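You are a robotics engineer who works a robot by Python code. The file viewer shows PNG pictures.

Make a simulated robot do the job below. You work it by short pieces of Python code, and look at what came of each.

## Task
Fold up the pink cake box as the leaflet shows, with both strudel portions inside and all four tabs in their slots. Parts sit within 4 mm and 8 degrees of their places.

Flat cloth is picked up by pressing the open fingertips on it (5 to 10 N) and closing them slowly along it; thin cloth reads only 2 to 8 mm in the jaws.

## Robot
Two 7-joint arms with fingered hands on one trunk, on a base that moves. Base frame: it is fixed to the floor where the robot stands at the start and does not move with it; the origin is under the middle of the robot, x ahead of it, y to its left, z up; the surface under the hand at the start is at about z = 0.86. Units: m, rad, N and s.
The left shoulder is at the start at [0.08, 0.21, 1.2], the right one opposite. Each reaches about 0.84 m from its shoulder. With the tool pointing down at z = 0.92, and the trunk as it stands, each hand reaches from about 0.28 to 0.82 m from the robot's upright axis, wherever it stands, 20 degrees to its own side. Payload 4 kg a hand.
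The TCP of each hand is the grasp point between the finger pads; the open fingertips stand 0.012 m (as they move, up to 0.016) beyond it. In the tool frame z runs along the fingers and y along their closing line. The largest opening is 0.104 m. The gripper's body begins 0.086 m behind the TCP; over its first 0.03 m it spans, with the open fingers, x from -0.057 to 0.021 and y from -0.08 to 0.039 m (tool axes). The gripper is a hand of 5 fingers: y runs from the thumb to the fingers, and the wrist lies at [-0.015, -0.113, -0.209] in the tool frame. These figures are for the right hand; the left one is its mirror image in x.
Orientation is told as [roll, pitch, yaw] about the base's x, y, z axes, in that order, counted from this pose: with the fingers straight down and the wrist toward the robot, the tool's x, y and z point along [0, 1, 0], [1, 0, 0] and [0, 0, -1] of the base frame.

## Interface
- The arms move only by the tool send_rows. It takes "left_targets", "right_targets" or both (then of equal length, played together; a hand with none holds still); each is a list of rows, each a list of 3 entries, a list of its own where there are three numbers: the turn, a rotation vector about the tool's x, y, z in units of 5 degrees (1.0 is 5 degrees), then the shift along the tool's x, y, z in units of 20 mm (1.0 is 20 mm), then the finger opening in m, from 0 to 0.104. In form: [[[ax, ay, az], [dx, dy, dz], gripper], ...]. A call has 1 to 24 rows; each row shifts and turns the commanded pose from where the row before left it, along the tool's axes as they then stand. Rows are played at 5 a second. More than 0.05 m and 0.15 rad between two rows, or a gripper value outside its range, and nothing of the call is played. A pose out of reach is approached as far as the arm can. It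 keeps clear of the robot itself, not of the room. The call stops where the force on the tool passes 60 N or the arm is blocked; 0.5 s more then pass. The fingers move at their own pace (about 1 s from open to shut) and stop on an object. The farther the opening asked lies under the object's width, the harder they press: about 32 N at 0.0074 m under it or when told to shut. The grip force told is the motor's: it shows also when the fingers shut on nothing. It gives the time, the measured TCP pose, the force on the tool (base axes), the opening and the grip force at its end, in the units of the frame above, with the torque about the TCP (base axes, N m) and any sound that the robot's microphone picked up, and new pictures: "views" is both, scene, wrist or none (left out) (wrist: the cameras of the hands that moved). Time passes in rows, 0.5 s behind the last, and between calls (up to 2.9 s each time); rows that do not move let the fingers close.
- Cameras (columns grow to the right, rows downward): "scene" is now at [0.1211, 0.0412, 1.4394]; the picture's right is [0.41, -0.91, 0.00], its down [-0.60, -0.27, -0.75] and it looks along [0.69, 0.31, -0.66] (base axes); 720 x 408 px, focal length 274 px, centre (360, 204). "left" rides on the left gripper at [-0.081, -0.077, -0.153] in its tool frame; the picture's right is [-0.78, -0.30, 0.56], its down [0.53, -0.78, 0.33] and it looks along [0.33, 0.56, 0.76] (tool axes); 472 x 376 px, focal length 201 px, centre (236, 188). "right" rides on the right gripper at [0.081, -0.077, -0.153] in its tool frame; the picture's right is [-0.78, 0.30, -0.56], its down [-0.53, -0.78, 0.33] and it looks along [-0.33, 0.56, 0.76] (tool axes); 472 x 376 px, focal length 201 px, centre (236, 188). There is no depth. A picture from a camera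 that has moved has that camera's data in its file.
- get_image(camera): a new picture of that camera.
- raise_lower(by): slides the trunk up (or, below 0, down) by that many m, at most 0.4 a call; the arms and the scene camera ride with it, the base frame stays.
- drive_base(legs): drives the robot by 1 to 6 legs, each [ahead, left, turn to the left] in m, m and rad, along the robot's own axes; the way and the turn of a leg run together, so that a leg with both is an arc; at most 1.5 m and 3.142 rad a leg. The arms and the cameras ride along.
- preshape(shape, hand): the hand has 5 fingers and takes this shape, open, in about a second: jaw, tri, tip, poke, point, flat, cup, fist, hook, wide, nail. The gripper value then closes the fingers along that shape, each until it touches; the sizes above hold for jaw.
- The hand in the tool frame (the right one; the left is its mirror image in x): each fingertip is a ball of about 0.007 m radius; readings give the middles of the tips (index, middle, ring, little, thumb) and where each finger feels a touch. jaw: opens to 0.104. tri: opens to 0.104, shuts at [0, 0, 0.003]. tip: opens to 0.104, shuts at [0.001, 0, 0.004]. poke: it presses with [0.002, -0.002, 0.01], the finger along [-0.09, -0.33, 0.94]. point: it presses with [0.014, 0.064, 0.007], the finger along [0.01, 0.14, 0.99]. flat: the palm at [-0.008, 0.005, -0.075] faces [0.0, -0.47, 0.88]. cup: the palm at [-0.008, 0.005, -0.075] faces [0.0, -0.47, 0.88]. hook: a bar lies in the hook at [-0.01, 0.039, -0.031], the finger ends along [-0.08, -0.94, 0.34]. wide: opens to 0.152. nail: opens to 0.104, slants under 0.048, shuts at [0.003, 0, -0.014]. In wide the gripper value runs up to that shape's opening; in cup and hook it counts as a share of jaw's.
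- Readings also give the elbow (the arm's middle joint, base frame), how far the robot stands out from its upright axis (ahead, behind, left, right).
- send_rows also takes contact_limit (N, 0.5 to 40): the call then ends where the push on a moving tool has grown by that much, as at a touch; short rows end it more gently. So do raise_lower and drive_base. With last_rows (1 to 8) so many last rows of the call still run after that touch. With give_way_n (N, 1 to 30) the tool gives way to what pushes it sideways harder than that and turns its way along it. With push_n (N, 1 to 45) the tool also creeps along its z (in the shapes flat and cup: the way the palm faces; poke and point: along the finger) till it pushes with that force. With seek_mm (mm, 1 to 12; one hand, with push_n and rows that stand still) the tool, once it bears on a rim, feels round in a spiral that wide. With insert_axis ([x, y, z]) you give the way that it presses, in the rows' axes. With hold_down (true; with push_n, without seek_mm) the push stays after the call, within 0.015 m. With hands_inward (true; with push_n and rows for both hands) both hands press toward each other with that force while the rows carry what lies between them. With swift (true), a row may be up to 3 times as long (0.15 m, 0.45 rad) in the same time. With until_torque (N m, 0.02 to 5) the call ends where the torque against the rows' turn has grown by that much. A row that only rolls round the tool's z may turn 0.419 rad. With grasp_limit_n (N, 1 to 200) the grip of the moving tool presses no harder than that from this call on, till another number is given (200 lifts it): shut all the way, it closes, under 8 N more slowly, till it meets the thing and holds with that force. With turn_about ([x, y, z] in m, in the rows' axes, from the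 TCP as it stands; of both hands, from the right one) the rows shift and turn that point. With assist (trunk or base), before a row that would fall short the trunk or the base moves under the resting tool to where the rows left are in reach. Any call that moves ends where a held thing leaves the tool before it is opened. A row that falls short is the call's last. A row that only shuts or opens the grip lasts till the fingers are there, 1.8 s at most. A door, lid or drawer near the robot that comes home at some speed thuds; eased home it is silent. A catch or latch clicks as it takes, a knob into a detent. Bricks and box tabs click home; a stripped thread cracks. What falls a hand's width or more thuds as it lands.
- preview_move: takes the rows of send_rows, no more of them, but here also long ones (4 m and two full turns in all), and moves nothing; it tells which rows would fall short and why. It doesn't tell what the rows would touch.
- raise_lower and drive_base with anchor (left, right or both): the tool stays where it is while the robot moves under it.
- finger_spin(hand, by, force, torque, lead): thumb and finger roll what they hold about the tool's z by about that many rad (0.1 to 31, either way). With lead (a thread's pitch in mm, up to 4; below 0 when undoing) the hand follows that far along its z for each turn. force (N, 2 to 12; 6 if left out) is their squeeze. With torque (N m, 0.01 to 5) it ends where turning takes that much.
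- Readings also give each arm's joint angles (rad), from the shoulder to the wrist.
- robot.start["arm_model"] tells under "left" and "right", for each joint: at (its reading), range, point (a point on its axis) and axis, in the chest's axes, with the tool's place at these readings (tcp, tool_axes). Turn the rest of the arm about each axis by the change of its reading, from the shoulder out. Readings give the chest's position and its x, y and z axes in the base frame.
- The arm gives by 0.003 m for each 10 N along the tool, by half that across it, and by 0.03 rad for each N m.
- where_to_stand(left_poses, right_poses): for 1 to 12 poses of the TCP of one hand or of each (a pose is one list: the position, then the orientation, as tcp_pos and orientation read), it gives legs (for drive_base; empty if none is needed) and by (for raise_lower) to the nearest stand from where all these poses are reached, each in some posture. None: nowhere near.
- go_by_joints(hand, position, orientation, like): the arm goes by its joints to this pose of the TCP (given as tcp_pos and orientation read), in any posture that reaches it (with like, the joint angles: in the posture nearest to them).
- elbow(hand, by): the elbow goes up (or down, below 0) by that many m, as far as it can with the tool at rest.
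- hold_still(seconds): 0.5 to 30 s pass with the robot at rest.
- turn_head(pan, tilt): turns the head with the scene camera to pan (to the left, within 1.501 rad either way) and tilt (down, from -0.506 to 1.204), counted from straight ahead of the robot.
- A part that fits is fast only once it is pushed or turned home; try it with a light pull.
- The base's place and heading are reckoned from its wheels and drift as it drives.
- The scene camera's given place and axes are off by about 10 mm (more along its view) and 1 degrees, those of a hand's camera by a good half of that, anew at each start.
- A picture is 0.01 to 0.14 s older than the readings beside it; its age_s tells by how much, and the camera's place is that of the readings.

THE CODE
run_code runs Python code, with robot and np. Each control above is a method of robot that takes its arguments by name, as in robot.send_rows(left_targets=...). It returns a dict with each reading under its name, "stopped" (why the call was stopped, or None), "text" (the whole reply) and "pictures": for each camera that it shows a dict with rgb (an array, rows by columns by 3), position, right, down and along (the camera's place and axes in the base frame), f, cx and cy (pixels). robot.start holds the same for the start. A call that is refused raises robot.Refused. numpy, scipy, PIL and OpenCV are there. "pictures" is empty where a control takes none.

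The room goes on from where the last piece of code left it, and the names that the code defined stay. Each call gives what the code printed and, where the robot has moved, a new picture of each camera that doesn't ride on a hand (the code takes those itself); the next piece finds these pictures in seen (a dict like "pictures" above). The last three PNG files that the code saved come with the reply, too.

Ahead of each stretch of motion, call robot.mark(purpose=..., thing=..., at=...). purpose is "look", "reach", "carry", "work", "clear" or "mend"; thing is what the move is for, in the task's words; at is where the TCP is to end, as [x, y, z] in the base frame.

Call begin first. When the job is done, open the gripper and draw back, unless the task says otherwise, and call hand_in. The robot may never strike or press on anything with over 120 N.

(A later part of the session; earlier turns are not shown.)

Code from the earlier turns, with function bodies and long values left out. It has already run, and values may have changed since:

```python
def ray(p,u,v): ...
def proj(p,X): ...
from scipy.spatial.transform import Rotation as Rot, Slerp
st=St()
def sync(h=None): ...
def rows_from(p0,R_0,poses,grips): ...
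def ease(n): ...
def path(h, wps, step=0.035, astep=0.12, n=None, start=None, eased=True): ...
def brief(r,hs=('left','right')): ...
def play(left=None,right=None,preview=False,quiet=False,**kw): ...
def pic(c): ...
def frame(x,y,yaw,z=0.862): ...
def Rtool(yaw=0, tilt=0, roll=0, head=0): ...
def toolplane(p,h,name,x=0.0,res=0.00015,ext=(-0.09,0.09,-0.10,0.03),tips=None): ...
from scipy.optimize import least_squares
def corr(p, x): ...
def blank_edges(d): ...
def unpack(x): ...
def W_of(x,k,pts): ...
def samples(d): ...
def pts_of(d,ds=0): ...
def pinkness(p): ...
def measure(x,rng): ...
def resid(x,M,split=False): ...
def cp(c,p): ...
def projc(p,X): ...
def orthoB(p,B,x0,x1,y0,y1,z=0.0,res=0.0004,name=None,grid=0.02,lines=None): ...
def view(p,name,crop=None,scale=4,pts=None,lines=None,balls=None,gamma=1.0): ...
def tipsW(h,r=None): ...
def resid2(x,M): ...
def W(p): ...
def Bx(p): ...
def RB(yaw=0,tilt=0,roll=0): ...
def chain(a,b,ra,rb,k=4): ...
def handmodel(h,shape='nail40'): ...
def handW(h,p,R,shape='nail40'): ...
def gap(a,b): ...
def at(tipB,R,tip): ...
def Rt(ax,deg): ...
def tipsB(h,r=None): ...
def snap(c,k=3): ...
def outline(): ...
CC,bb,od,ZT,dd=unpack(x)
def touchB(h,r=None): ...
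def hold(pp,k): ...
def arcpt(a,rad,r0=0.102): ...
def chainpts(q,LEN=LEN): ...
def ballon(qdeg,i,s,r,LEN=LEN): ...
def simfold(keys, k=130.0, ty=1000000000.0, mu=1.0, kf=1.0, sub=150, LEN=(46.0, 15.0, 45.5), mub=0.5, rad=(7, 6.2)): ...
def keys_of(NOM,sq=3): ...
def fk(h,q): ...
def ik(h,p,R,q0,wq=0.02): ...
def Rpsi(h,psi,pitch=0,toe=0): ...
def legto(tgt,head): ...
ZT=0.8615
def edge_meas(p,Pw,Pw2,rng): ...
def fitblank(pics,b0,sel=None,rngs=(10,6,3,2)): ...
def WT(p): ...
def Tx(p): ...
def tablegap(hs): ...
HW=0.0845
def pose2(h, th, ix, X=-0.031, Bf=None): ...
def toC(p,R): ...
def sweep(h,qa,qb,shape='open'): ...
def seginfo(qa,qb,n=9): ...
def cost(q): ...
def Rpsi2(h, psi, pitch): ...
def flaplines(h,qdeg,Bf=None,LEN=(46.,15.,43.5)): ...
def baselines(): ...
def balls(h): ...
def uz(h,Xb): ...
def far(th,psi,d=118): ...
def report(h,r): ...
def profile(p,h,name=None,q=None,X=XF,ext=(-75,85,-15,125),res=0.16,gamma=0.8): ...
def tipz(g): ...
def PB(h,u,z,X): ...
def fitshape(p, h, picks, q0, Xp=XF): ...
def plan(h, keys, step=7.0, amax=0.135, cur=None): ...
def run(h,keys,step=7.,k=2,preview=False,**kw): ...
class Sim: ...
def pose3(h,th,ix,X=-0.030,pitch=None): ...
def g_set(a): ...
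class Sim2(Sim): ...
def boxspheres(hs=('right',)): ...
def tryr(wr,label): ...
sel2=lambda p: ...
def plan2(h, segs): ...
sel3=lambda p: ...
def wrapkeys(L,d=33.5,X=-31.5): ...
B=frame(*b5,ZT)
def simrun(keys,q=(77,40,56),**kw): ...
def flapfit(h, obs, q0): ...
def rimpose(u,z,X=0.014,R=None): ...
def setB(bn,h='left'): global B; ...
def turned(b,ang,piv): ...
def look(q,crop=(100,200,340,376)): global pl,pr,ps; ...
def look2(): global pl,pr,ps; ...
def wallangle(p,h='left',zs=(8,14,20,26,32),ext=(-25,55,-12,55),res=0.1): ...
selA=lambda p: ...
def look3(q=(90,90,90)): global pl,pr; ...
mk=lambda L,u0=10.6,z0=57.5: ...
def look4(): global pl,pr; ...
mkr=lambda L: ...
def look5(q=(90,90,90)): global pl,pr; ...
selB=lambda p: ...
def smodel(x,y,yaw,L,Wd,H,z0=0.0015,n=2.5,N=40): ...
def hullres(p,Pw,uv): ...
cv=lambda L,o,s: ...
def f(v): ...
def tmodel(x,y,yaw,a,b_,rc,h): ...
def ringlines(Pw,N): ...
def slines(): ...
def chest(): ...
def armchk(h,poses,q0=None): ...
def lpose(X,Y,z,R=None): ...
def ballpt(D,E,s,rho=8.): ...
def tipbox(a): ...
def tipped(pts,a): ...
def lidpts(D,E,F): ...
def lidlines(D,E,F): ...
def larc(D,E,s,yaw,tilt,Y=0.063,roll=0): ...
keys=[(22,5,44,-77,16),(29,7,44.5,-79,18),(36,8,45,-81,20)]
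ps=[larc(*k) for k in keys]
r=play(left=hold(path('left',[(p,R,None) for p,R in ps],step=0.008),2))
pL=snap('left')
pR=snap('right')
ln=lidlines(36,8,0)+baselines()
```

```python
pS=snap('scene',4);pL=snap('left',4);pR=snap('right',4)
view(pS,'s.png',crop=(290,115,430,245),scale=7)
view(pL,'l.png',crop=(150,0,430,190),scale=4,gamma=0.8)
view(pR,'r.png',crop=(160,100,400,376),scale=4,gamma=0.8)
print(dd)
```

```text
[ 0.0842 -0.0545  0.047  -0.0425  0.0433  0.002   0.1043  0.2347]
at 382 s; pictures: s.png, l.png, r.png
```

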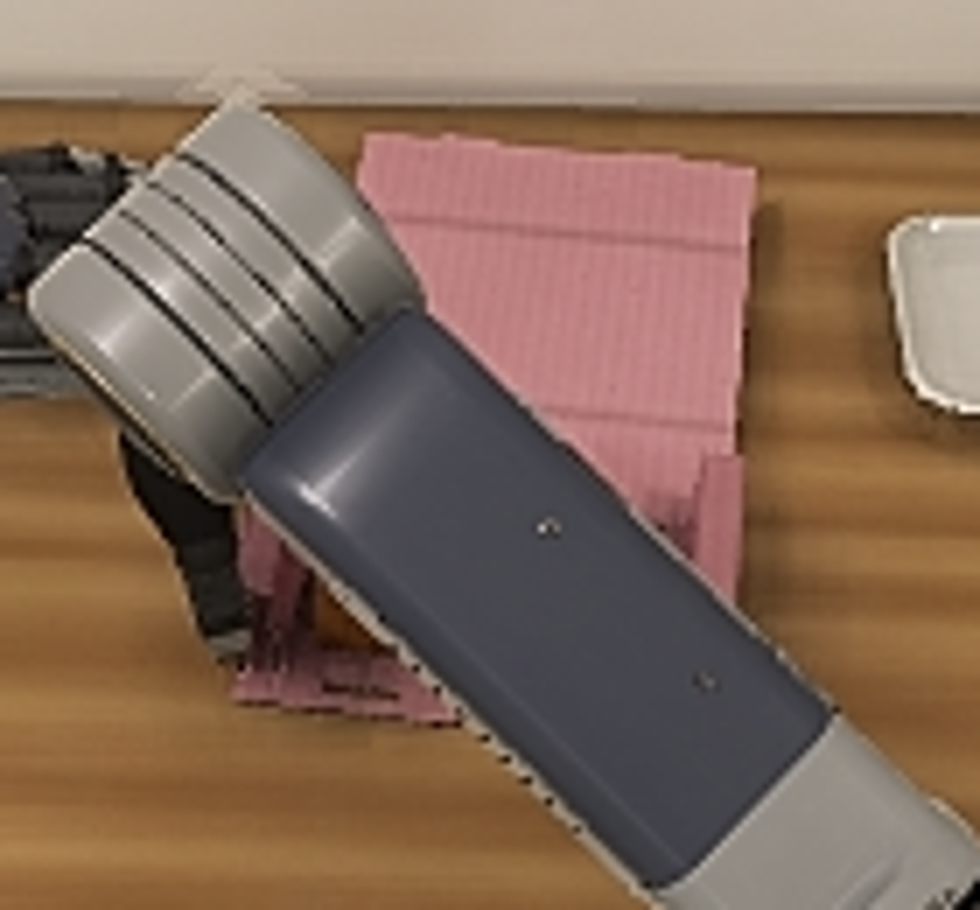

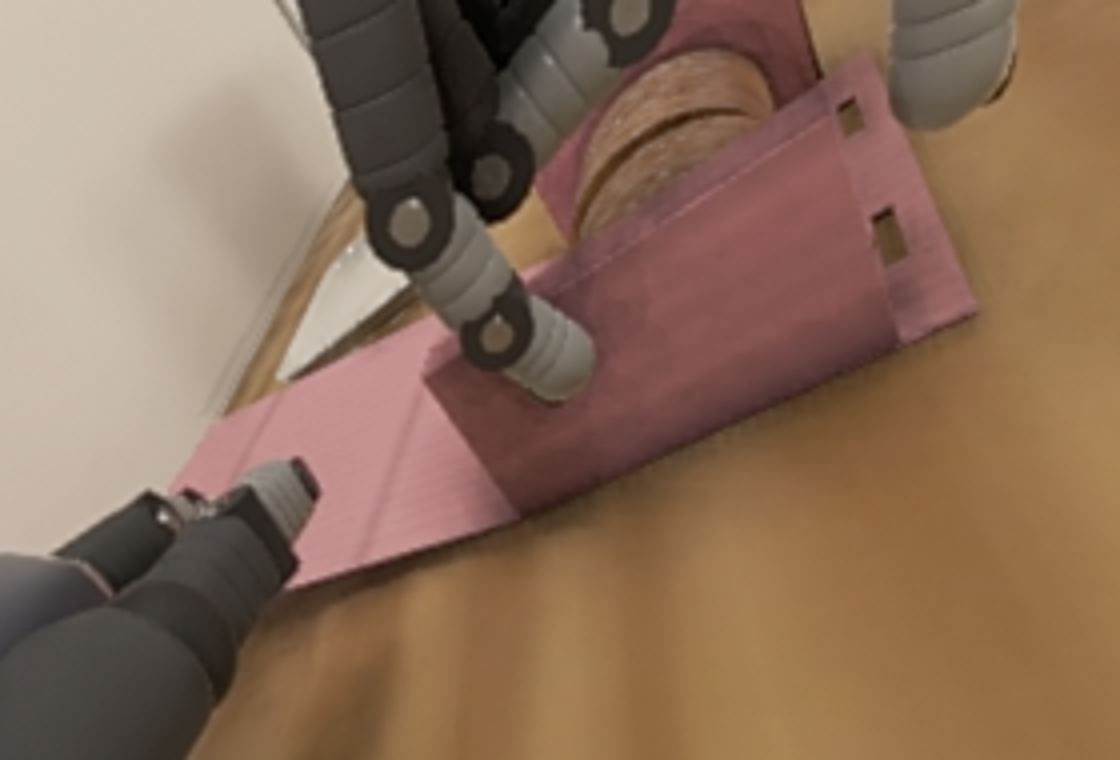

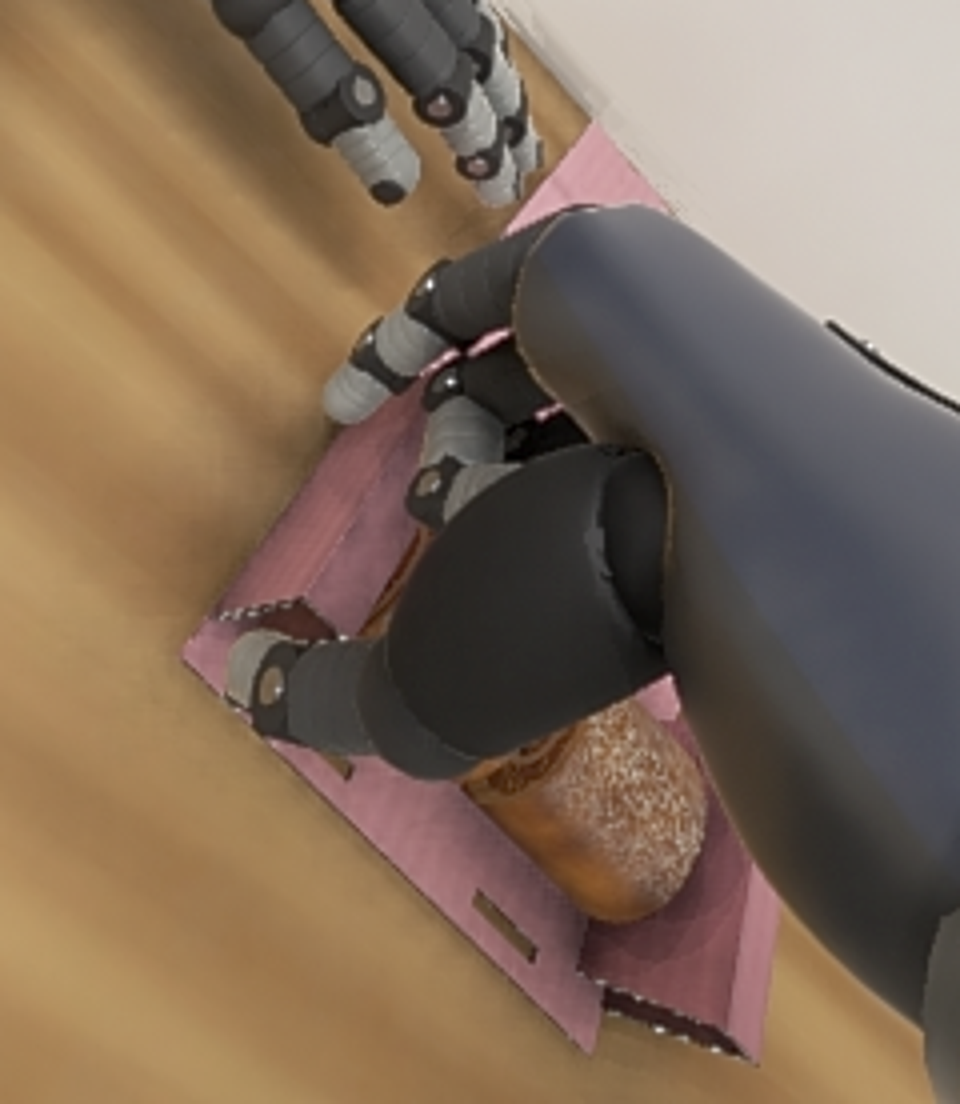

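```python
def feat(name,D,E,F):
    P=lidpts(D,E,F)
    d={'FL':[-0.0545,HW,0],'FR':[-0.0545,-HW,0],'LBb':[0.0433,HW,0],'LFb':[-0.0425,HW,0],'LBt':[0.0433,HW,0.0465],'LFt':[-0.0425,HW,0.0465],'RFt':[-0.0425,-HW,0.0465],'RBt':[0.0433,-HW,0.0465],'RFb':[-0.0425,-HW,0]}
    for n,q in zip('DEFG',P):
        d[n+'L']=[q[0],HW,q[1]] if n!='F' else d['FL'];d[n+'R']=[q[0],-HW,q[1]] if n!='F' else d['FR']
    d['fL']=[P[2][0],HW,P[2][1]];d['fR']=[P[2][0],-HW,P[2][1]]
    return np.array(d[name],float)
def fitbox(obs,x0,fixb=False,prior=None):
    def res(x):
        o,R=frame(*(x0[:3] if fixb else x[:3]),ZT)
        out=[(proj(p,o+R@feat(n,*x[3:]))-np.array(uv)) for p,n,uv in obs]
        return np.concatenate(out+[(x[3:]-np.array(x0[3:]))*0.01,(x[:3]-np.array(x0[:3]))*0.01])
    s=least_squares(res,np.array(x0,float),loss='soft_l1',f_scale=0.7,x_scale=[.001,.001,.01,1,1,1])
    print(s.x.round(4));print([(n,tuple(s.fun[2*i:2*i+2].round(1).tolist())) for i,(p,n,uv) in enumerate(obs)])
    return s.x
obs=[(pL,'FL',(394.25,78.25)),(pL,'FR',(367,13.25)),(pL,'LBb',(280,129.25)),(pL,'LFb',(374.5,86)),(pL,'LBt',(255.75,94.25)),(pL,'LFt',(358.25,29.25)),(pL,'GR',(203.25,105.25)),(pL,'EL',(239.25,140.5)),(pL,'fR',(220.75,98)),
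(pR,'FL',(205.25,263.75)),(pR,'FR',(308,363.5)),(pR,'GL',(308.5,130.25)),(pR,'RFt',(349.25,366.5)),
(pS,'GL',(342.4,134)),(pS,'GR',(398,139.1)),(pS,'FL',(323.1,214.9)),(pS,'fR',(397.1,150.4)),(pS,'ER',(395.1,176.1))]
x=fitbox(obs,[0.594,0.39,0.25,8,2,0])
B_old=B;B=frame(*x[:3],ZT);b15=x[:3]
print('TF',Tx(B[0]),np.degrees(x[2]-0.237))
print((tipsB('right')*1000).round(1));print((tipsB('left')*1000).round(1))
ln=lidlines(*x[3:])+baselines()
view(pS,'s.png',crop=(290,115,430,245),scale=7,lines=ln)
view(pL,'l.png',crop=(150,0,430,190),scale=4,gamma=0.8,lines=ln)
view(pR,'r.png',crop=(160,100,400,376),scale=4,gamma=0.8,lines=ln)
print(lidpts(*x[3:]))
```

```text
[ 0.5989  0.3785  0.2369  9.5537 -2.7849  4.3018]
[('FL', (-0.5, -4.5)), ('FR', (0.5, -3.8)), ('LBb', (-0.2, -1.8)), ('LFb', (0.4, -3.3)), ('LBt', (-1.3, -3.0)), ('LFt', (-1.7, -5.8)), ('GR', (0.1, -0.1)), ('EL', (-0.4, 0.1)), ('fR', (-0.0, -0.3)), ('FL', (-0.7, -1.5)), ('FR', (-0.9, -0.5)), ('GL', (-0.2, -1.3)), ('RFt', (0.0, -1.7)), ('GL', (-0.0, 0.2)), ('GR', (0.0, 0.3)), ('FL', (0.0, -0.1)), ('fR', (-0.1, 0.8)), ('ER', (-0.1, 0.4))]
TF [ 0.1142 -0.0028  0.    ] -0.005447377990066713
[[  7.5 104.9  39.7]
 [-23.4  84.4 102.6]
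 [-20.8  69.1 108.9]
 [-17.9  57.3 114.7]
 [-54.6  86.6  41.3]]
[[103.4 108.5  53. ]
 [128.4 109.1  50. ]
 [144.2 128.6  49.2]
 [153.3 159.5  54.8]
 [ 57.8 138.7  58.2]]
[array([ 0.047 , -0.0005]), array([0.0953, 0.0076]), array([0.1887, 0.0187]), array([0.2325, 0.0273])]
at 382 s; pictures: s.png, l.png, r.png
```

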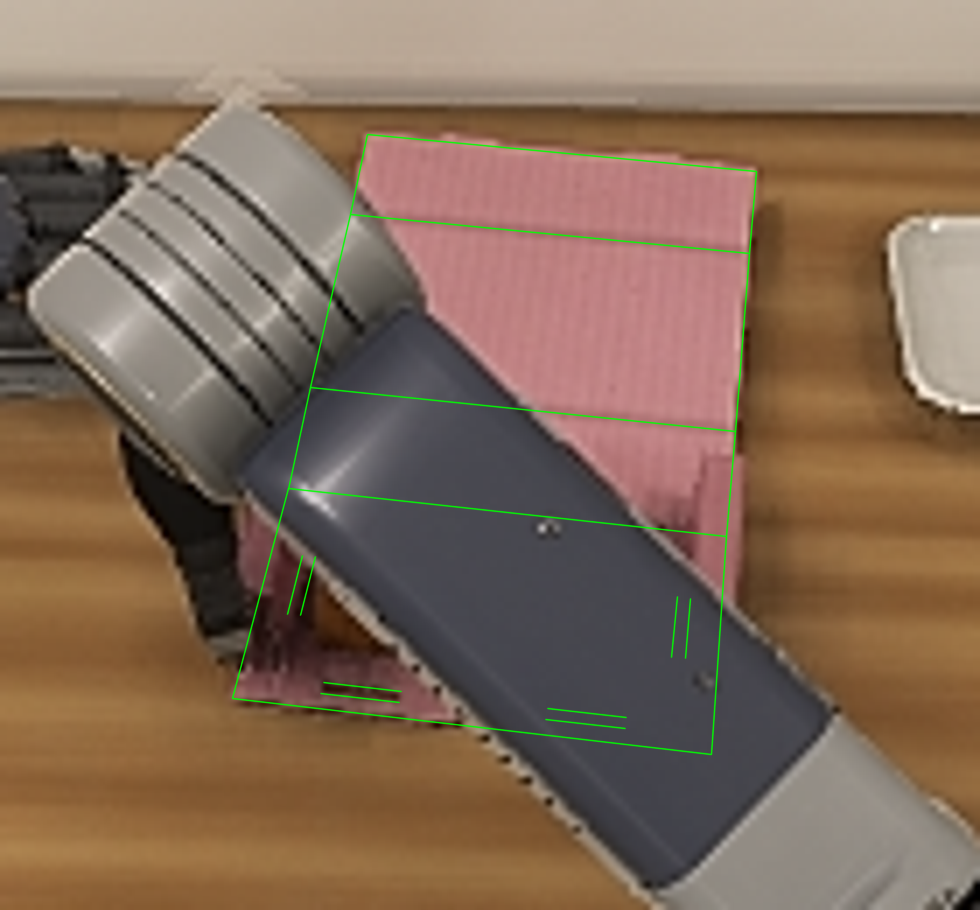

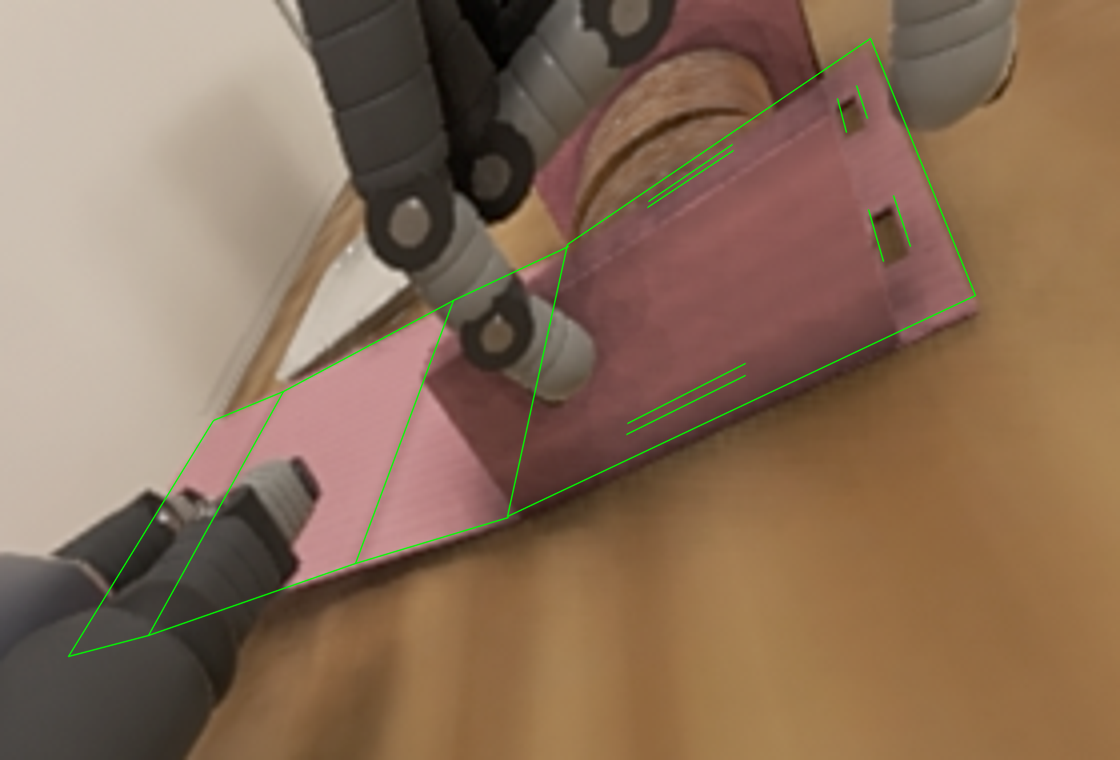

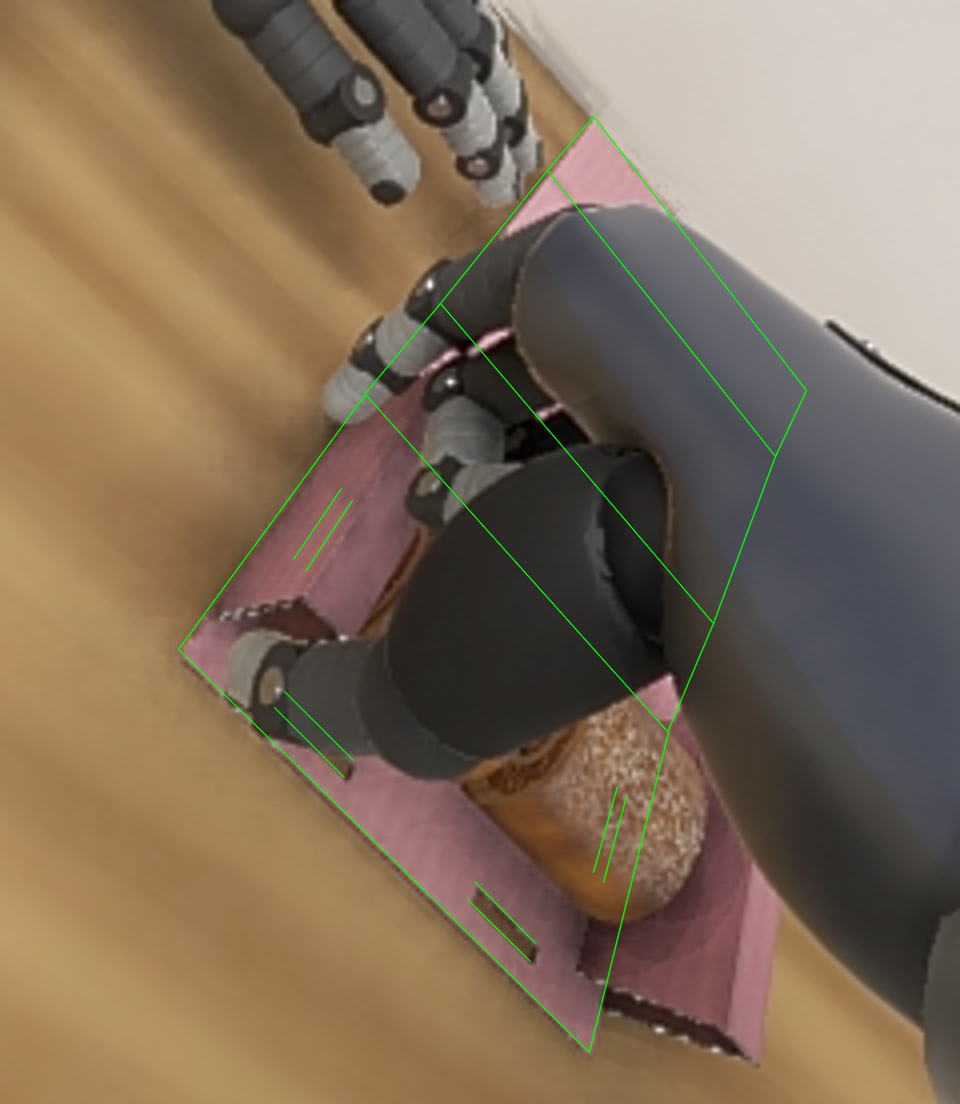

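```python
am=robot.start['arm_model']['left'];print(am['range']);print(np.round(am['axis'],2));print(np.round(am['point'],3))
def onz(p,u,v,z=0):
    o,d=ray(p,u,v);t=(ZT+z-o[2])/d[2];return Bx(o+t*d)
for uv in [(465,790),(520,850),(580,910),(620,922)]:
    print(uv,(onz(pR,160+uv[0]/4,100+uv[1]/4,0.003)*1000).round(1),(onz(pR,160+uv[0]/4,100+uv[1]/4,0.012)*1000).round(1))
print('table back',Tx(W(onz(pS,290+500/7,115+108/7,-0.0015))),'left edge',Tx(W(onz(pS,258,190,-0.0015))))
print('tray',[ (onz(pS,290+u/7,115+v/7,0.01)*1000).round() for u,v in [(888,235),(905,390)]])
print(Tx(np.array([0.0776,0.1806,0.86])))
```

```text
[[-1.8675, 1.8675], [-1.15192, 2.16421], [-2.56563, 2.56563], [0.03491, 2.56563], [-2.86234, 2.86234], [-2.00713, 2.00713], [-3.00197, 3.00197]]
[[-0.   -0.    1.  ]
 [ 0.91 -0.41  0.  ]
 [-0.37 -0.81  0.45]
 [ 0.65 -0.57 -0.5 ]
 [-0.43  0.28 -0.86]
 [-0.24 -0.95 -0.18]
 [-0.61 -0.    0.8 ]]
[[ 0.077  0.208  0.071]
 [ 0.077  0.208  0.001]
 [ 0.11   0.282 -0.04 ]
 [ 0.174  0.45  -0.149]
 [ 0.202  0.408 -0.065]
 [ 0.289  0.352  0.111]
 [ 0.331  0.352  0.055]]
(465, 790) [-27.2  -9.1   3. ] [-31.5  -1.6  12. ]
(520, 850) [-27.9 -35.    3. ] [-32.3 -26.3  12. ]
(580, 910) [-27.6 -63.5   3. ] [-31.9 -53.5  12. ]
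(620, 922) [-20.9 -80.5   3. ] [-25.6 -69.6  12. ]
table back [ 0.4148 -0.0062 -0.0015] left edge [ 0.1502  0.2672 -0.0015]
tray [array([ 220., -144.,   10.]), array([ 125., -150.,   10.])]
[-0.4433 -0.0036 -0.0015]
at 382 s; pictures: none, as the robot has not moved
```

```python
FT=np.array(st.r['left_fingertips']);MID=FT[1]
fT=np.array([0,0.882,0.471]);nT=np.array([0,-0.471,0.882]);xT=np.array([1.,0,0])
def Rscoop(phi,inc,gam):
    # palm normal n (toward lid), t along the lid away from the hinge; inc>0: fingers point away from the lid; gam>0: fingers point toward the lid's far end
    a=np.radians(phi);n=np.array([-np.sin(a),0,np.cos(a)]);t=np.array([np.cos(a),0,np.sin(a)]);y=np.array([0,-1.,0])
    g=np.radians(gam);i=np.radians(inc)
    f0=y*np.cos(g)+t*np.sin(g);f=f0*np.cos(i)-n*np.sin(i);nn=n*np.cos(i)+f0*np.sin(i)
    xw=np.cross(f,nn)
    M=np.c_[xw,f,nn]@np.c_[xT,fT,nT].T
    return B[1]@M
print(np.round(Rot.from_matrix(Rscoop(180,-13,0).T@RB(-90,15,0)).as_rotvec(),3))
def sp(X,Y,z,phi,inc,gam):
    R=Rscoop(phi,inc,gam);return at([X,Y,z],R,MID),R
def tipsP(p,R): return (Bx(p+FT@R.T)*1000).round(0).tolist()
for gam in (0,15,30,45):
    ps=[sp(0.128,0.12,0.06,180,-10,-10),sp(0.14,0.13,0.08,135,0,0),sp(0.15,0.13,0.08,90,10,0),sp(0.16,0.12,0.05,45,20,gam/2),sp(0.175,0.10,0.008,0,30,gam),sp(0.18,0.06,0.0075,0,30,gam)]
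    print(gam,tipsP(*ps[-1]));armchk('left',ps)
```

```text
[ 0.002  0.    -0.   ]
0 [[203.0, 70.0, 11.0], [180.0, 60.0, 7.0], [157.0, 68.0, 15.0], [136.0, 90.0, 25.0], [231.0, 110.0, 36.0]]
[ 0.26  1.31 -1.33  0.03  2.25 -1.39 -1.91] 0.203 leaf 0.711 elbow [-0.09  0.31  0.25] wrist [0.21 0.3  0.14]
[ 0.31  1.33 -1.3   0.03  2.29 -1.52 -1.34] 0.687 leaf 0.729 elbow [-0.09  0.32  0.26] wrist [0.21 0.32 0.16]
[ 0.38  1.24 -1.16  0.03  2.44 -1.61 -0.42] 0.703 leaf 0.756 elbow [-0.11  0.33  0.23] wrist [0.18 0.35 0.13]
[ 0.33  1.19 -1.09  0.03  2.53 -1.57  0.47] 0.529 leaf 0.73 elbow [-0.11  0.32  0.22] wrist [0.19 0.32 0.11]
[ 0.21  1.24 -1.13  0.03  2.5  -1.31  1.3 ] 0.577 leaf 0.674 elbow [-0.09  0.29  0.23] wrist [0.22 0.26 0.13]
[ 0.15  1.23 -1.12  0.03  2.51 -1.27  1.3 ] 0.552 leaf 0.638 elbow [-0.09  0.27  0.23] wrist [0.22 0.22 0.12]
15 [[199.0, 75.0, 11.0], [180.0, 60.0, 7.0], [156.0, 62.0, 15.0], [129.0, 78.0, 25.0], [216.0, 121.0, 36.0]]
[ 0.26  1.31 -1.33  0.03  2.25 -1.39 -1.91] 0.203 leaf 0.711 elbow [-0.09  0.31  0.25] wrist [0.21 0.3  0.14]
[ 0.31  1.33 -1.3   0.03  2.29 -1.52 -1.34] 0.687 leaf 0.729 elbow [-0.09  0.32  0.26] wrist [0.21 0.32 0.16]
[ 0.38  1.24 -1.16  0.03  2.44 -1.61 -0.42] 0.703 leaf 0.756 elbow [-0.11  0.33  0.23] wrist [0.18 0.35 0.13]
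[ 0.34  1.14 -1.04  0.03  2.59 -1.57  0.45] 0.47 leaf 0.73 elbow [-0.12  0.32  0.2 ] wrist [0.18 0.32 0.09]
[ 0.22  1.2  -1.09  0.03  2.54 -1.31  1.26] 0.314 leaf 0.677 elbow [-0.1   0.29  0.22] wrist [0.21 0.26 0.11]
[ 0.15  1.2  -1.08  0.03  2.55 -1.27  1.26] 0.289 leaf 0.641 elbow [-0.09  0.27  0.22] wrist [0.22 0.22 0.11]
30 [[195.0, 80.0, 11.0], [180.0, 60.0, 7.0], [156.0, 56.0, 15.0], [127.0, 64.0, 25.0], [199.0, 129.0, 36.0]]
[ 0.26  1.31 -1.33  0.03  2.25 -1.39 -1.91] 0.203 leaf 0.711 elbow [-0.09  0.31  0.25] wrist [0.21 0.3  0.14]
[ 0.31  1.33 -1.3   0.03  2.29 -1.52 -1.34] 0.687 leaf 0.729 elbow [-0.09  0.32  0.26] wrist [0.21 0.32 0.16]
[ 0.38  1.24 -1.16  0.03  2.44 -1.61 -0.42] 0.703 leaf 0.756 elbow [-0.11  0.33  0.23] wrist [0.18 0.35 0.13]
[ 0.33  1.09 -0.98  0.03  2.64 -1.57  0.43] 0.413 leaf 0.726 elbow [-0.12  0.31  0.19] wrist [0.17 0.31 0.07]
[ 0.22  1.16 -1.04  0.03  2.59 -1.3   1.2 ] 0.054 leaf 0.676 elbow [-0.1   0.29  0.21] wrist [0.21 0.26 0.09]
[ 0.15  1.16 -1.03  0.03  2.61 -1.26  1.19] 0.029 leaf 0.639 elbow [-0.1   0.27  0.2 ] wrist [0.21 0.22 0.09]
45 [[189.0, 83.0, 11.0], [180.0, 60.0, 7.0], [158.0, 50.0, 15.0], [127.0, 50.0, 25.0], [181.0, 131.0, 36.0]]
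[ 0.26  1.31 -1.33  0.03  2.25 -1.39 -1.91] 0.203 leaf 0.711 elbow [-0.09  0.31  0.25] wrist [0.21 0.3  0.14]
[ 0.31  1.33 -1.3   0.03  2.29 -1.52 -1.34] 0.687 leaf 0.729 elbow [-0.09  0.32  0.26] wrist [0.21 0.32 0.16]
[ 0.38  1.24 -1.16  0.03  2.44 -1.61 -0.42] 0.703 leaf 0.756 elbow [-0.11  0.33  0.23] wrist [0.18 0.35 0.13]
[ 0.32  1.03 -0.93  0.03  2.7  -1.57  0.4 ] 0.359 leaf 0.72 elbow [-0.13  0.31  0.17] wrist [0.16 0.31 0.05]
[ 0.52  0.97 -1.22  0.69  2.65 -0.78  1.29] 0.002 leaf 0.648 elbow [-0.16  0.35  0.16] wrist [0.17 0.24 0.09]
[ 0.46  0.96 -1.22  0.73  2.65 -0.68  1.29] 0.0 leaf 0.608 elbow [-0.16  0.33  0.16] wrist [0.17 0.2  0.09]
at 382 s; pictures: none, as the robot has not moved
```

```python
PT=np.array([-0.014,0.063,0.000]);fP=np.array([-0.01,0.14,0.99]);fP/=np.linalg.norm(fP)
nP=np.array([0,-1.,0]);nP=nP-fP*(nP@fP);nP/=np.linalg.norm(nP)
def Rpt(roll,slope,gam):
    # finger along -Y, turned by gam toward +X, sloping down by slope; roll 0 = palm up, 90 = palm toward the robot
    g=np.radians(gam);s=np.radians(slope)
    f=np.array([np.sin(g)*np.cos(s),-np.cos(g)*np.cos(s),-np.sin(s)])
    u=np.array([0,0,1.]);u=u-f*(u@f);u/=np.linalg.norm(u)
    u=Rot.from_rotvec(f*np.radians(roll)).apply(u)
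    return B[1]@(np.c_[np.cross(f,u),f,u]@np.c_[np.cross(fP,nP),fP,nP].T)
def pp_(X,Y,z,roll,slope,gam):
    R=Rpt(roll,slope,gam);return at([X,Y,z],R,PT),R
print((Bx(B[0]+Rpt(90,0,0)@nP)).round(2))
for gam in (15,25,35):
    ps=[pp_(0.11,0.13,0.09,150,50,0),pp_(0.12,0.13,0.08,100,30,0),pp_(0.14,0.13,0.06,50,15,gam/2),pp_(0.185,0.10,0.007,0,8,gam),pp_(0.205,0.055,0.007,0,8,gam),pp_(0.17,0.05,0.06,15,5,gam/2),pp_(0.12,0.05,0.1,30,0,0),pp_(0.06,0.05,0.11,40,0,-5),pp_(0.0,0.05,0.058,40,8,0)]
    print(gam);armchk('left',ps)
```

```text
[-1.  0.  0.]
15
[ 0.28  1.31 -1.22  0.03  2.36 -1.47 -1.5 ] 0.109 leaf 0.714 elbow [-0.09  0.31  0.25] wrist [0.21 0.3  0.16]
[ 0.62  1.15 -1.39  0.66  2.43 -1.07 -0.47] 0.001 leaf 0.703 elbow [-0.15  0.38  0.21] wrist [0.17 0.29 0.13]
[ 0.63  1.32 -1.69  0.83  2.51 -0.87  0.66] 0.001 leaf 0.666 elbow [-0.14  0.4   0.26] wrist [0.17 0.26 0.15]
[ 0.11  1.33 -1.64  0.03  2.57 -1.24  1.42] 0.162 leaf 0.627 elbow [-0.08  0.26  0.26] wrist [0.23 0.21 0.15]
[ 0.02  1.33 -1.64  0.03  2.57 -1.13  1.48] 0.21 leaf 0.579 elbow [-0.07  0.24  0.26] wrist [0.24 0.16 0.15]
[ 0.07  1.37 -1.6   0.03  2.61 -1.37  1.14] 0.005 leaf 0.597 elbow [-0.07  0.25  0.28] wrist [0.23 0.19 0.18]
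[ 0.46  1.33 -1.55  0.67  2.58 -1.17  0.97] 0.001 leaf 0.616 elbow [-0.11  0.36  0.26] wrist [0.18 0.21 0.18]
[ 0.69  1.26 -1.56  1.02  2.52 -1.08  0.83] 0.0 leaf 0.629 elbow [-0.16  0.41  0.24] wrist [0.13 0.23 0.18]
[ 0.91  1.27 -1.77  1.41  2.37 -0.76  0.95] 0.001 leaf 0.626 elbow [-0.2   0.45  0.25] wrist [0.05 0.22 0.15]
25
[ 0.28  1.31 -1.22  0.03  2.36 -1.47 -1.5 ] 0.109 leaf 0.714 elbow [-0.09  0.31  0.25] wrist [0.21 0.3  0.16]
[ 0.62  1.15 -1.39  0.66  2.43 -1.07 -0.47] 0.001 leaf 0.703 elbow [-0.15  0.38  0.21] wrist [0.17 0.29 0.13]
[ 0.67  1.36 -1.79  0.96  2.57 -0.7   0.72] 0.001 leaf 0.656 elbow [-0.14  0.41  0.28] wrist [0.15 0.25 0.15]
[ 0.1   1.32 -1.71  0.03  2.66 -1.21  1.5 ] 0.025 leaf 0.624 elbow [-0.08  0.26  0.26] wrist [0.23 0.21 0.14]
[ 0.01  1.32 -1.71  0.03  2.66 -1.1   1.56] 0.074 leaf 0.576 elbow [-0.07  0.24  0.26] wrist [0.24 0.16 0.14]
[ 0.24  1.38 -1.68  0.38  2.64 -1.14  1.27] 0.0 leaf 0.59 elbow [-0.08  0.3   0.28] wrist [0.22 0.18 0.18]
[ 0.46  1.34 -1.6   0.67  2.63 -1.17  0.95] 0.0 leaf 0.616 elbow [-0.11  0.36  0.27] wrist [0.18 0.21 0.18]
[ 0.69  1.29 -1.61  1.02  2.57 -1.07  0.81] 0.0 leaf 0.629 elbow [-0.15  0.41  0.25] wrist [0.13 0.23 0.18]
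[ 0.9   1.3  -1.81  1.41  2.43 -0.74  0.91] 0.001 leaf 0.626 elbow [-0.2   0.45  0.26] wrist [0.05 0.22 0.15]
35
[ 0.28  1.31 -1.22  0.03  2.36 -1.47 -1.5 ] 0.109 leaf 0.714 elbow [-0.09  0.31  0.25] wrist [0.21 0.3  0.16]
[ 0.62  1.15 -1.39  0.66  2.43 -1.07 -0.47] 0.001 leaf 0.703 elbow [-0.15  0.38  0.21] wrist [0.17 0.29 0.13]
[ 0.68  1.43 -1.91  1.06  2.69 -0.53  0.75] 0.002 leaf 0.645 elbow [-0.14  0.41  0.3 ] wrist [0.14 0.24 0.15]
[ 0.29  1.39 -1.98  0.48  2.86 -0.85  1.67] 0.001 leaf 0.609 elbow [-0.08  0.31  0.29] wrist [0.21 0.2  0.14]
[ 0.13  1.37 -1.96  0.32  2.86 -0.86  1.7 ] 0.0 leaf 0.565 elbow [-0.07  0.27  0.28] wrist [0.23 0.15 0.14]
[ 0.31  1.43 -1.88  0.58  2.81 -0.94  1.32] 0.0 leaf 0.582 elbow [-0.09  0.32  0.3 ] wrist [0.21 0.17 0.18]
[ 0.45  1.4  -1.76  0.67  2.81 -1.14  0.9 ] 0.0 leaf 0.616 elbow [-0.11  0.36  0.29] wrist [0.18 0.21 0.18]
[ 0.68  1.37 -1.75  1.02  2.76 -1.03  0.73] 0.0 leaf 0.629 elbow [-0.15  0.41  0.28] wrist [0.13 0.23 0.18]
[ 0.87  1.4  -1.93  1.41  2.65 -0.68  0.78] 0.001 leaf 0.626 elbow [-0.19  0.45  0.29] wrist [0.05 0.22 0.15]
at 382 s; pictures: none, as the robot has not moved
```

```python
for h_ in (0.15,0.25,0.35):
    o,d=ray(pS,365,376);X=o+d*(h_-o[2])/d[2];print(h_,Tx(X).round(3))
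hd=np.array([np.cos(0.364),np.sin(0.364),0])
def shifted(ps,d): return [(p-hd*d,R) for p,R in ps]
PK=np.array([0.002,-0.002,0.01])
def rp(X,Y,z,yaw,tilt,roll=0):
    R=RB(yaw,tilt,roll);return at([X,Y,z],R,PK),R
for d_ in (0.07,):
    for gam in (10,):
        ps=[pp_(0.11,0.13,0.09,150,50,0),pp_(0.12,0.13,0.08,100,30,0),pp_(0.14,0.13,0.06,50,15,gam/2),pp_(0.195,0.10,0.007,0,8,gam),pp_(0.205,0.055,0.007,0,8,gam),pp_(0.17,0.05,0.06,15,5,gam/2),pp_(0.12,0.05,0.1,30,0,0),pp_(0.06,0.05,0.11,40,0,-5),pp_(0.0,0.05,0.058,40,8,0)]
        armchk('left',shifted(ps,d_))
    print('right')
    armchk('right',shifted([rp(-0.04,0.03,0.07,15,10),rp(-0.04,0,0.0,15,19),rp(-0.04,0,0.0,15,45),rp(-0.12,0,0.03,15,45),rp(-0.08,0,0.07,20,30),rp(-0.05,0,0.015,25,50),rp(-0.05,0,0.015,25,70)],d_))
```

```text
0.15 [-0.185 -0.035 -0.712]
0.25 [-0.197 -0.032 -0.612]
0.35 [-0.209 -0.029 -0.511]
[ 0.6   1.2  -1.33  0.59  2.34 -1.39 -1.33] 0.0 leaf 0.715 elbow [-0.14  0.38  0.22] wrist [0.16 0.31 0.15]
[ 0.91  1.13 -1.6   1.09  2.45 -0.9  -0.4 ] 0.001 leaf 0.701 elbow [-0.21  0.44  0.21] wrist [0.1  0.29 0.13]
[ 0.82  1.41 -1.89  1.18  2.66 -0.73  0.6 ] 0.001 leaf 0.67 elbow [-0.18  0.44  0.29] wrist [0.1  0.26 0.15]
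[ 0.15  1.32 -1.84  0.07  2.75 -1.44  1.33] 0.006 leaf 0.636 elbow [-0.08  0.28  0.27] wrist [0.21 0.22 0.14]
[ 0.05  1.32 -1.83  0.03  2.76 -1.4   1.37] 0.004 leaf 0.591 elbow [-0.07  0.25  0.27] wrist [0.22 0.18 0.14]
[ 0.45  1.42 -1.8   0.76  2.69 -1.07  1.25] 0.001 leaf 0.593 elbow [-0.1   0.36  0.29] wrist [0.17 0.19 0.18]
[ 0.71  1.37 -1.73  1.12  2.64 -0.95  1.01] 0.0 leaf 0.615 elbow [-0.15  0.42  0.28] wrist [0.11 0.21 0.18]
[ 0.9   1.31 -1.73  1.38  2.58 -0.91  0.84] 0.0 leaf 0.633 elbow [-0.2   0.45  0.26] wrist [0.06 0.23 0.18]
[ 1.06  1.36 -1.95  1.7   2.44 -0.59  0.91] 0.0 leaf 0.637 elbow [-0.24  0.48  0.28] wrist [-0.02  0.22  0.15]
right
[-0.2   0.47 -0.65  1.92 -0.25 -1.66  0.65] 0.0 leaf 0.371 elbow [-0.24 -0.2   0.06] wrist [-0.09  0.    0.22]
[-0.13  0.04 -0.61  1.94 -0.52 -1.16  0.62] 0.001 leaf 0.429 elbow [-0.36 -0.22  0.03] wrist [-0.11 -0.03  0.13]
[-0.29 -0.26 -0.46  1.83 -1.41 -0.62  1.33] 0.002 leaf 0.437 elbow [-0.45 -0.25  0.05] wrist [-0.16 -0.04  0.07]
[-0.37 -0.43 -0.61  1.99 -1.56 -0.81  1.36] 0.0 leaf 0.493 elbow [-0.49 -0.27  0.07] wrist [-0.24 -0.03  0.1 ]
[-0.33 -0.12 -0.51  2.19 -0.68 -1.07  0.58] 0.001 leaf 0.457 elbow [-0.41 -0.24  0.04] wrist [-0.17 -0.04  0.18]
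[-0.51 -0.35 -0.17  1.88 -1.54 -0.36  1.5 ] 0.004 leaf 0.417 elbow [-0.46 -0.27  0.06] wrist [-0.16 -0.06  0.07]
[-0.97 -0.33  0.13  1.59 -2.36 -0.79  2.41] 0.002 leaf 0.414 elbow [-0.43 -0.3   0.06] wrist [-0.17 -0.07  0.01]
at 382 s; pictures: none, as the robot has not moved
```

```python
sync()
pl,Rl=st.cmd['left'];f_=B[1].T@Rl@fP;print(Bx(pl+Rl@PT).round(3),np.degrees(np.arcsin(-f_[2])),np.degrees(np.arctan2(f_[0],-f_[1])))
DR=0.09
def back(pose,d=DR): return (pose[0]-hd*d,pose[1])
K=np.array([[0.100,0.135,0.045,172,55,-15],[0.095,0.140,0.075,140,45,-5],[0.09,0.140,0.09,95,30,3],[0.09,0.135,0.085,45,17,10],[0.10,0.125,0.07,0,8,15]])
lp=path('left',[(*pp_(*k),None) for k in K],step=0.035,astep=0.135)
print(len(lp[0]))
pts=np.vstack([FT,[[0.058,0.03,-0.08],[-0.02,0.03,-0.08],[0.05,-0.04,-0.125],[-0.081,-0.077,-0.153],[0.015,-0.113,-0.209]]])
for p,R in lp[0][::3]:
    q=Bx(p+pts@R.T);print((q[:,2]*1000).round().tolist(),'minY',(q[:,1].min()*1000).round())
pr0,Rr0=st.cmd['right']
rp_=path('right',[(pr0+B[1]@np.array([-0.008,0.003,0.03]),Rr0,0.06),(*back(rp(-0.04,0.0,0.065,15,19)),0.06)],step=0.02)
print(len(rp_[0]))
play(left=(lp[0][:24],lp[1][:24]),right=rp_,preview=True)
armchk('left',lp[0][2::4]+[lp[0][-1]])
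```

```text
[0.091 0.13  0.016] 62.007706532264436 24.39033579095385
32
[56.0, 53.0, 52.0, 57.0, 61.0, 82.0, 82.0, 99.0, 114.0, 153.0] minY 107.0
[76.0, 72.0, 69.0, 72.0, 79.0, 92.0, 96.0, 104.0, 122.0, 152.0] minY 100.0
[96.0, 90.0, 83.0, 81.0, 99.0, 96.0, 111.0, 103.0, 134.0, 147.0] minY 106.0
[108.0, 98.0, 87.0, 80.0, 117.0, 92.0, 123.0, 99.0, 157.0, 147.0] minY 125.0
[113.0, 97.0, 82.0, 70.0, 131.0, 83.0, 132.0, 95.0, 184.0, 151.0] minY 138.0
[108.0, 88.0, 70.0, 57.0, 137.0, 73.0, 136.0, 95.0, 211.0, 161.0] minY 151.0
[96.0, 72.0, 54.0, 44.0, 135.0, 67.0, 135.0, 103.0, 236.0, 181.0] minY 163.0
[79.0, 54.0, 40.0, 35.0, 127.0, 66.0, 132.0, 118.0, 253.0, 206.0] minY 169.0
[64.0, 41.0, 34.0, 36.0, 117.0, 76.0, 129.0, 140.0, 260.0, 232.0] minY 165.0
[43.0, 26.0, 27.0, 38.0, 95.0, 83.0, 114.0, 154.0, 242.0, 242.0] minY 156.0
[34.0, 24.0, 34.0, 53.0, 78.0, 100.0, 104.0, 170.0, 215.0, 246.0] minY 138.0
11
left hand would fall short: row 2, 3, 4, 5 (row 2: joint 4 at its end (1 is at the shoulder); short by 0.009 m and 0.105 rad; another posture of the arm reaches the last pose; with assist the robot looks for a place from which the rows are in reach)
left fingertips at the last pose, as now bent (base frame): [[0.673, 0.57, 0.931], [0.666, 0.568, 0.906], [0.644, 0.568, 0.897], [0.611, 0.572, 0.897], [0.659, 0.575, 0.983]]
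right fingertips at the last pose, as now bent (base frame): [[0.507, 0.35, 0.945], [0.462, 0.316, 0.985], [0.465, 0.299, 0.99], [0.468, 0.288, 0.997], [0.446, 0.317, 0.922]]
[ 0.25  1.28 -1.29  0.03  2.29 -1.4  -1.91] 0.24 leaf 0.699 elbow [-0.09  0.3   0.25] wrist [0.21 0.29 0.13]
[ 0.26  1.3  -1.27  0.03  2.31 -1.44 -1.83] 0.406 leaf 0.702 elbow [-0.09  0.3   0.25] wrist [0.21 0.29 0.14]
[ 0.32  1.26 -1.21  0.03  2.38 -1.51 -1.39] 0.095 leaf 0.73 elbow [-0.1   0.32  0.24] wrist [0.2  0.32 0.13]
[ 0.63  1.15 -1.32  0.63  2.37 -1.19 -0.71] 0.001 leaf 0.72 elbow [-0.16  0.39  0.21] wrist [0.16 0.31 0.13]
[ 0.84  1.2  -1.55  1.04  2.35 -0.85 -0.02] 0.001 leaf 0.698 elbow [-0.19  0.43  0.23] wrist [0.12 0.29 0.15]
[ 0.83  1.38 -1.74  1.16  2.43 -0.74  0.62] 0.001 leaf 0.676 elbow [-0.18  0.44  0.28] wrist [0.12 0.27 0.18]
[ 0.72  1.5  -1.83  1.06  2.56 -0.86  1.13] 0.0 leaf 0.661 elbow [-0.15  0.42  0.32] wrist [0.14 0.26 0.2 ]
[ 0.54  1.5  -1.85  0.72  2.69 -1.18  1.5 ] 0.001 leaf 0.659 elbow [-0.12  0.38  0.32] wrist [0.18 0.26 0.2 ]
[ 0.51  1.5  -1.85  0.67  2.71 -1.22  1.54] 0.0 leaf 0.659 elbow [-0.11  0.37  0.32] wrist [0.18 0.26 0.2 ]
at 382 s; pictures: scene
```

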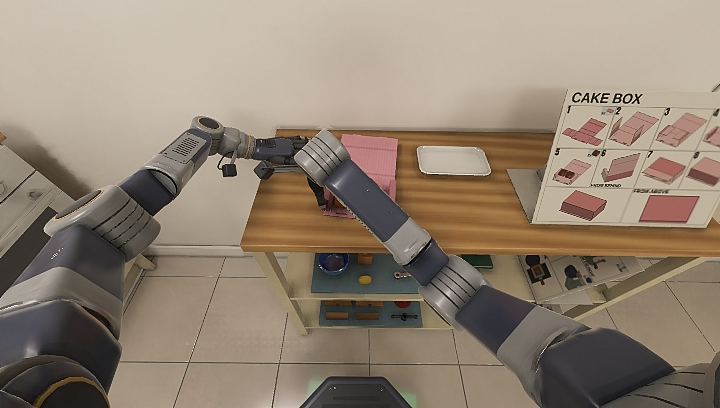

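```python
pe,Re=pp_(0.10,0.125,0.07,0,8,15)
Rm=Rpt(90,33,20)
pm=at([0.088,0.135,0.075],Rm,PT)
# keyframes defined by the finger-tip position so the tip travels smoothly
def tippath(h,keys,tip,n):
    p0,R0_=st.cmd[h];KK=[(p0+R0_@tip,R0_)]+[(p+R@tip,R) for p,R in keys]
    P,G=path(h,[(a,b_,None) for a,b_ in KK[1:]],start=KK[0],step=1,astep=0.14,n=n)
    return [(a-b_@tip,b_) for a,b_ in P],G
lp=tippath('left',[(pm,Rm),(pe,Re)],PT,24)
rows=np.array([np.r_[r_[0],r_[1]] for r_ in rows_from(*st.cmd['left'],lp[0],lp[1])]);print(np.radians(np.linalg.norm(rows[:,:3],axis=1).max()*5),np.linalg.norm(rows[:,3:],axis=1).max()*0.02)
for p,R in lp[0][::3]:
    q=Bx(p+pts@R.T);print((q[:,2]*1000).round().tolist(),'minY',(q[:,1].min()*1000).round())
r=play(left=lp,right=rp_,preview=True)
```

```text
0.13868104240326323 0.01176959897199979
[56.0, 52.0, 50.0, 54.0, 61.0, 79.0, 82.0, 96.0, 115.0, 151.0] minY 110.0
[69.0, 59.0, 51.0, 48.0, 81.0, 68.0, 93.0, 85.0, 138.0, 143.0] minY 125.0
[78.0, 62.0, 48.0, 41.0, 99.0, 60.0, 105.0, 80.0, 168.0, 145.0] minY 141.0
[83.0, 62.0, 46.0, 36.0, 115.0, 58.0, 118.0, 87.0, 203.0, 161.0] minY 153.0
[79.0, 55.0, 39.0, 32.0, 122.0, 62.0, 127.0, 106.0, 238.0, 193.0] minY 161.0
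[61.0, 37.0, 27.0, 28.0, 113.0, 67.0, 125.0, 129.0, 257.0, 226.0] minY 167.0
[46.0, 26.0, 24.0, 33.0, 100.0, 79.0, 119.0, 151.0, 254.0, 246.0] minY 158.0
[36.0, 24.0, 30.0, 48.0, 84.0, 95.0, 108.0, 168.0, 228.0, 250.0] minY 143.0
every row is in reach
left fingertips at the last pose, as now bent (base frame): [[0.653, 0.545, 0.898], [0.636, 0.529, 0.888], [0.614, 0.522, 0.898], [0.589, 0.522, 0.92], [0.669, 0.577, 0.938]]
right fingertips at the last pose, as now bent (base frame): [[0.507, 0.35, 0.945], [0.462, 0.316, 0.985], [0.465, 0.299, 0.99], [0.468, 0.288, 0.997], [0.446, 0.317, 0.922]]
at 382 s; pictures: scene
```

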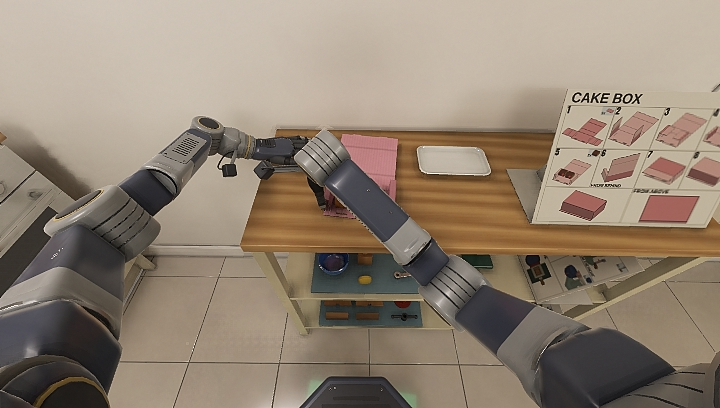

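```python
robot.mark(purpose='mend',thing='lid of the cake box (new approach after the slip)',at=(pe+hd*DR).tolist())
r=play(left=lp,right=rp_,grasp_limit_n=200)
assert not r['stopped']
st.r=robot.preshape(shape='point',hand='left');st.r=robot.preshape(shape='poke',hand='right')
brief(st.r)
print(st.r['left_fingertips']);print(st.r['right_fingertips'])
print((tipsB('left')*1000).round(1));print((tipsB('right')*1000).round(1))
pS=snap('scene',3)
view(pS,'s.png',crop=(200,80,560,380),scale=3,lines=ln)
```

```text
t 388.4 stopped: None
  left p [0.6542, 0.5176, 0.9931] o [-2.445, 1.567, -0.387] F [-0.2, 0.0, 0.5] T [0.0, -0.03, 0.02] w 0.096 gf 0.0
  right p [0.4751, 0.333, 0.9362] o [0.0, -0.326, 0.502] F [0.1, 0.3, 0.6] T [0.01, 0.01, 0.0] w 0.0613 gf 0.1
   left joints allow a turn about the tool's z of : [2.443, -0.349]
   right joints allow a turn about the tool's z of : [0.873, -4.538]
t 390.9 stopped: None
  left p [0.6542, 0.5175, 0.9932] o [-2.386, 1.565, -0.326] F [-0.3, -0.2, 0.4] T [-0.01, 0.04, -0.02] w 0.0 gf 0.0
  right p [0.475, 0.333, 0.9363] o [-0.003, -0.328, 0.499] F [-0.4, -0.2, -0.3] T [0.0, -0.01, 0.02] w 0.0 gf 0.1
[[-0.0136, 0.063, 0.0001], [0.0097, -0.0066, -0.0576], [0.0249, -0.0097, -0.0623], [0.0373, -0.0102, -0.0676], [-0.0169, 0.0311, -0.0272]]
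[[0.0022, 0.0039, 0.0042], [-0.0082, -0.0026, -0.0457], [-0.0265, -0.0063, -0.0508], [-0.0381, -0.0092, -0.0568], [0.0096, 0.0008, -0.0396]]
[[ 99.9 125.2  68.8]
 [ 62.6 175.5 138. ]
 [ 46.7 176.2 141. ]
 [ 33.4 178.3 141.5]
 [ 96.1 152.6 100.6]]
[[-126.8  -11.8   72.1]
 [-145.6  -27.4  117.2]
 [-145.9  -46.4  120.9]
 [-147.4  -58.8  125.7]
 [-145.2   -8.9  112.5]]
at 391 s; pictures: scene, s.png
```

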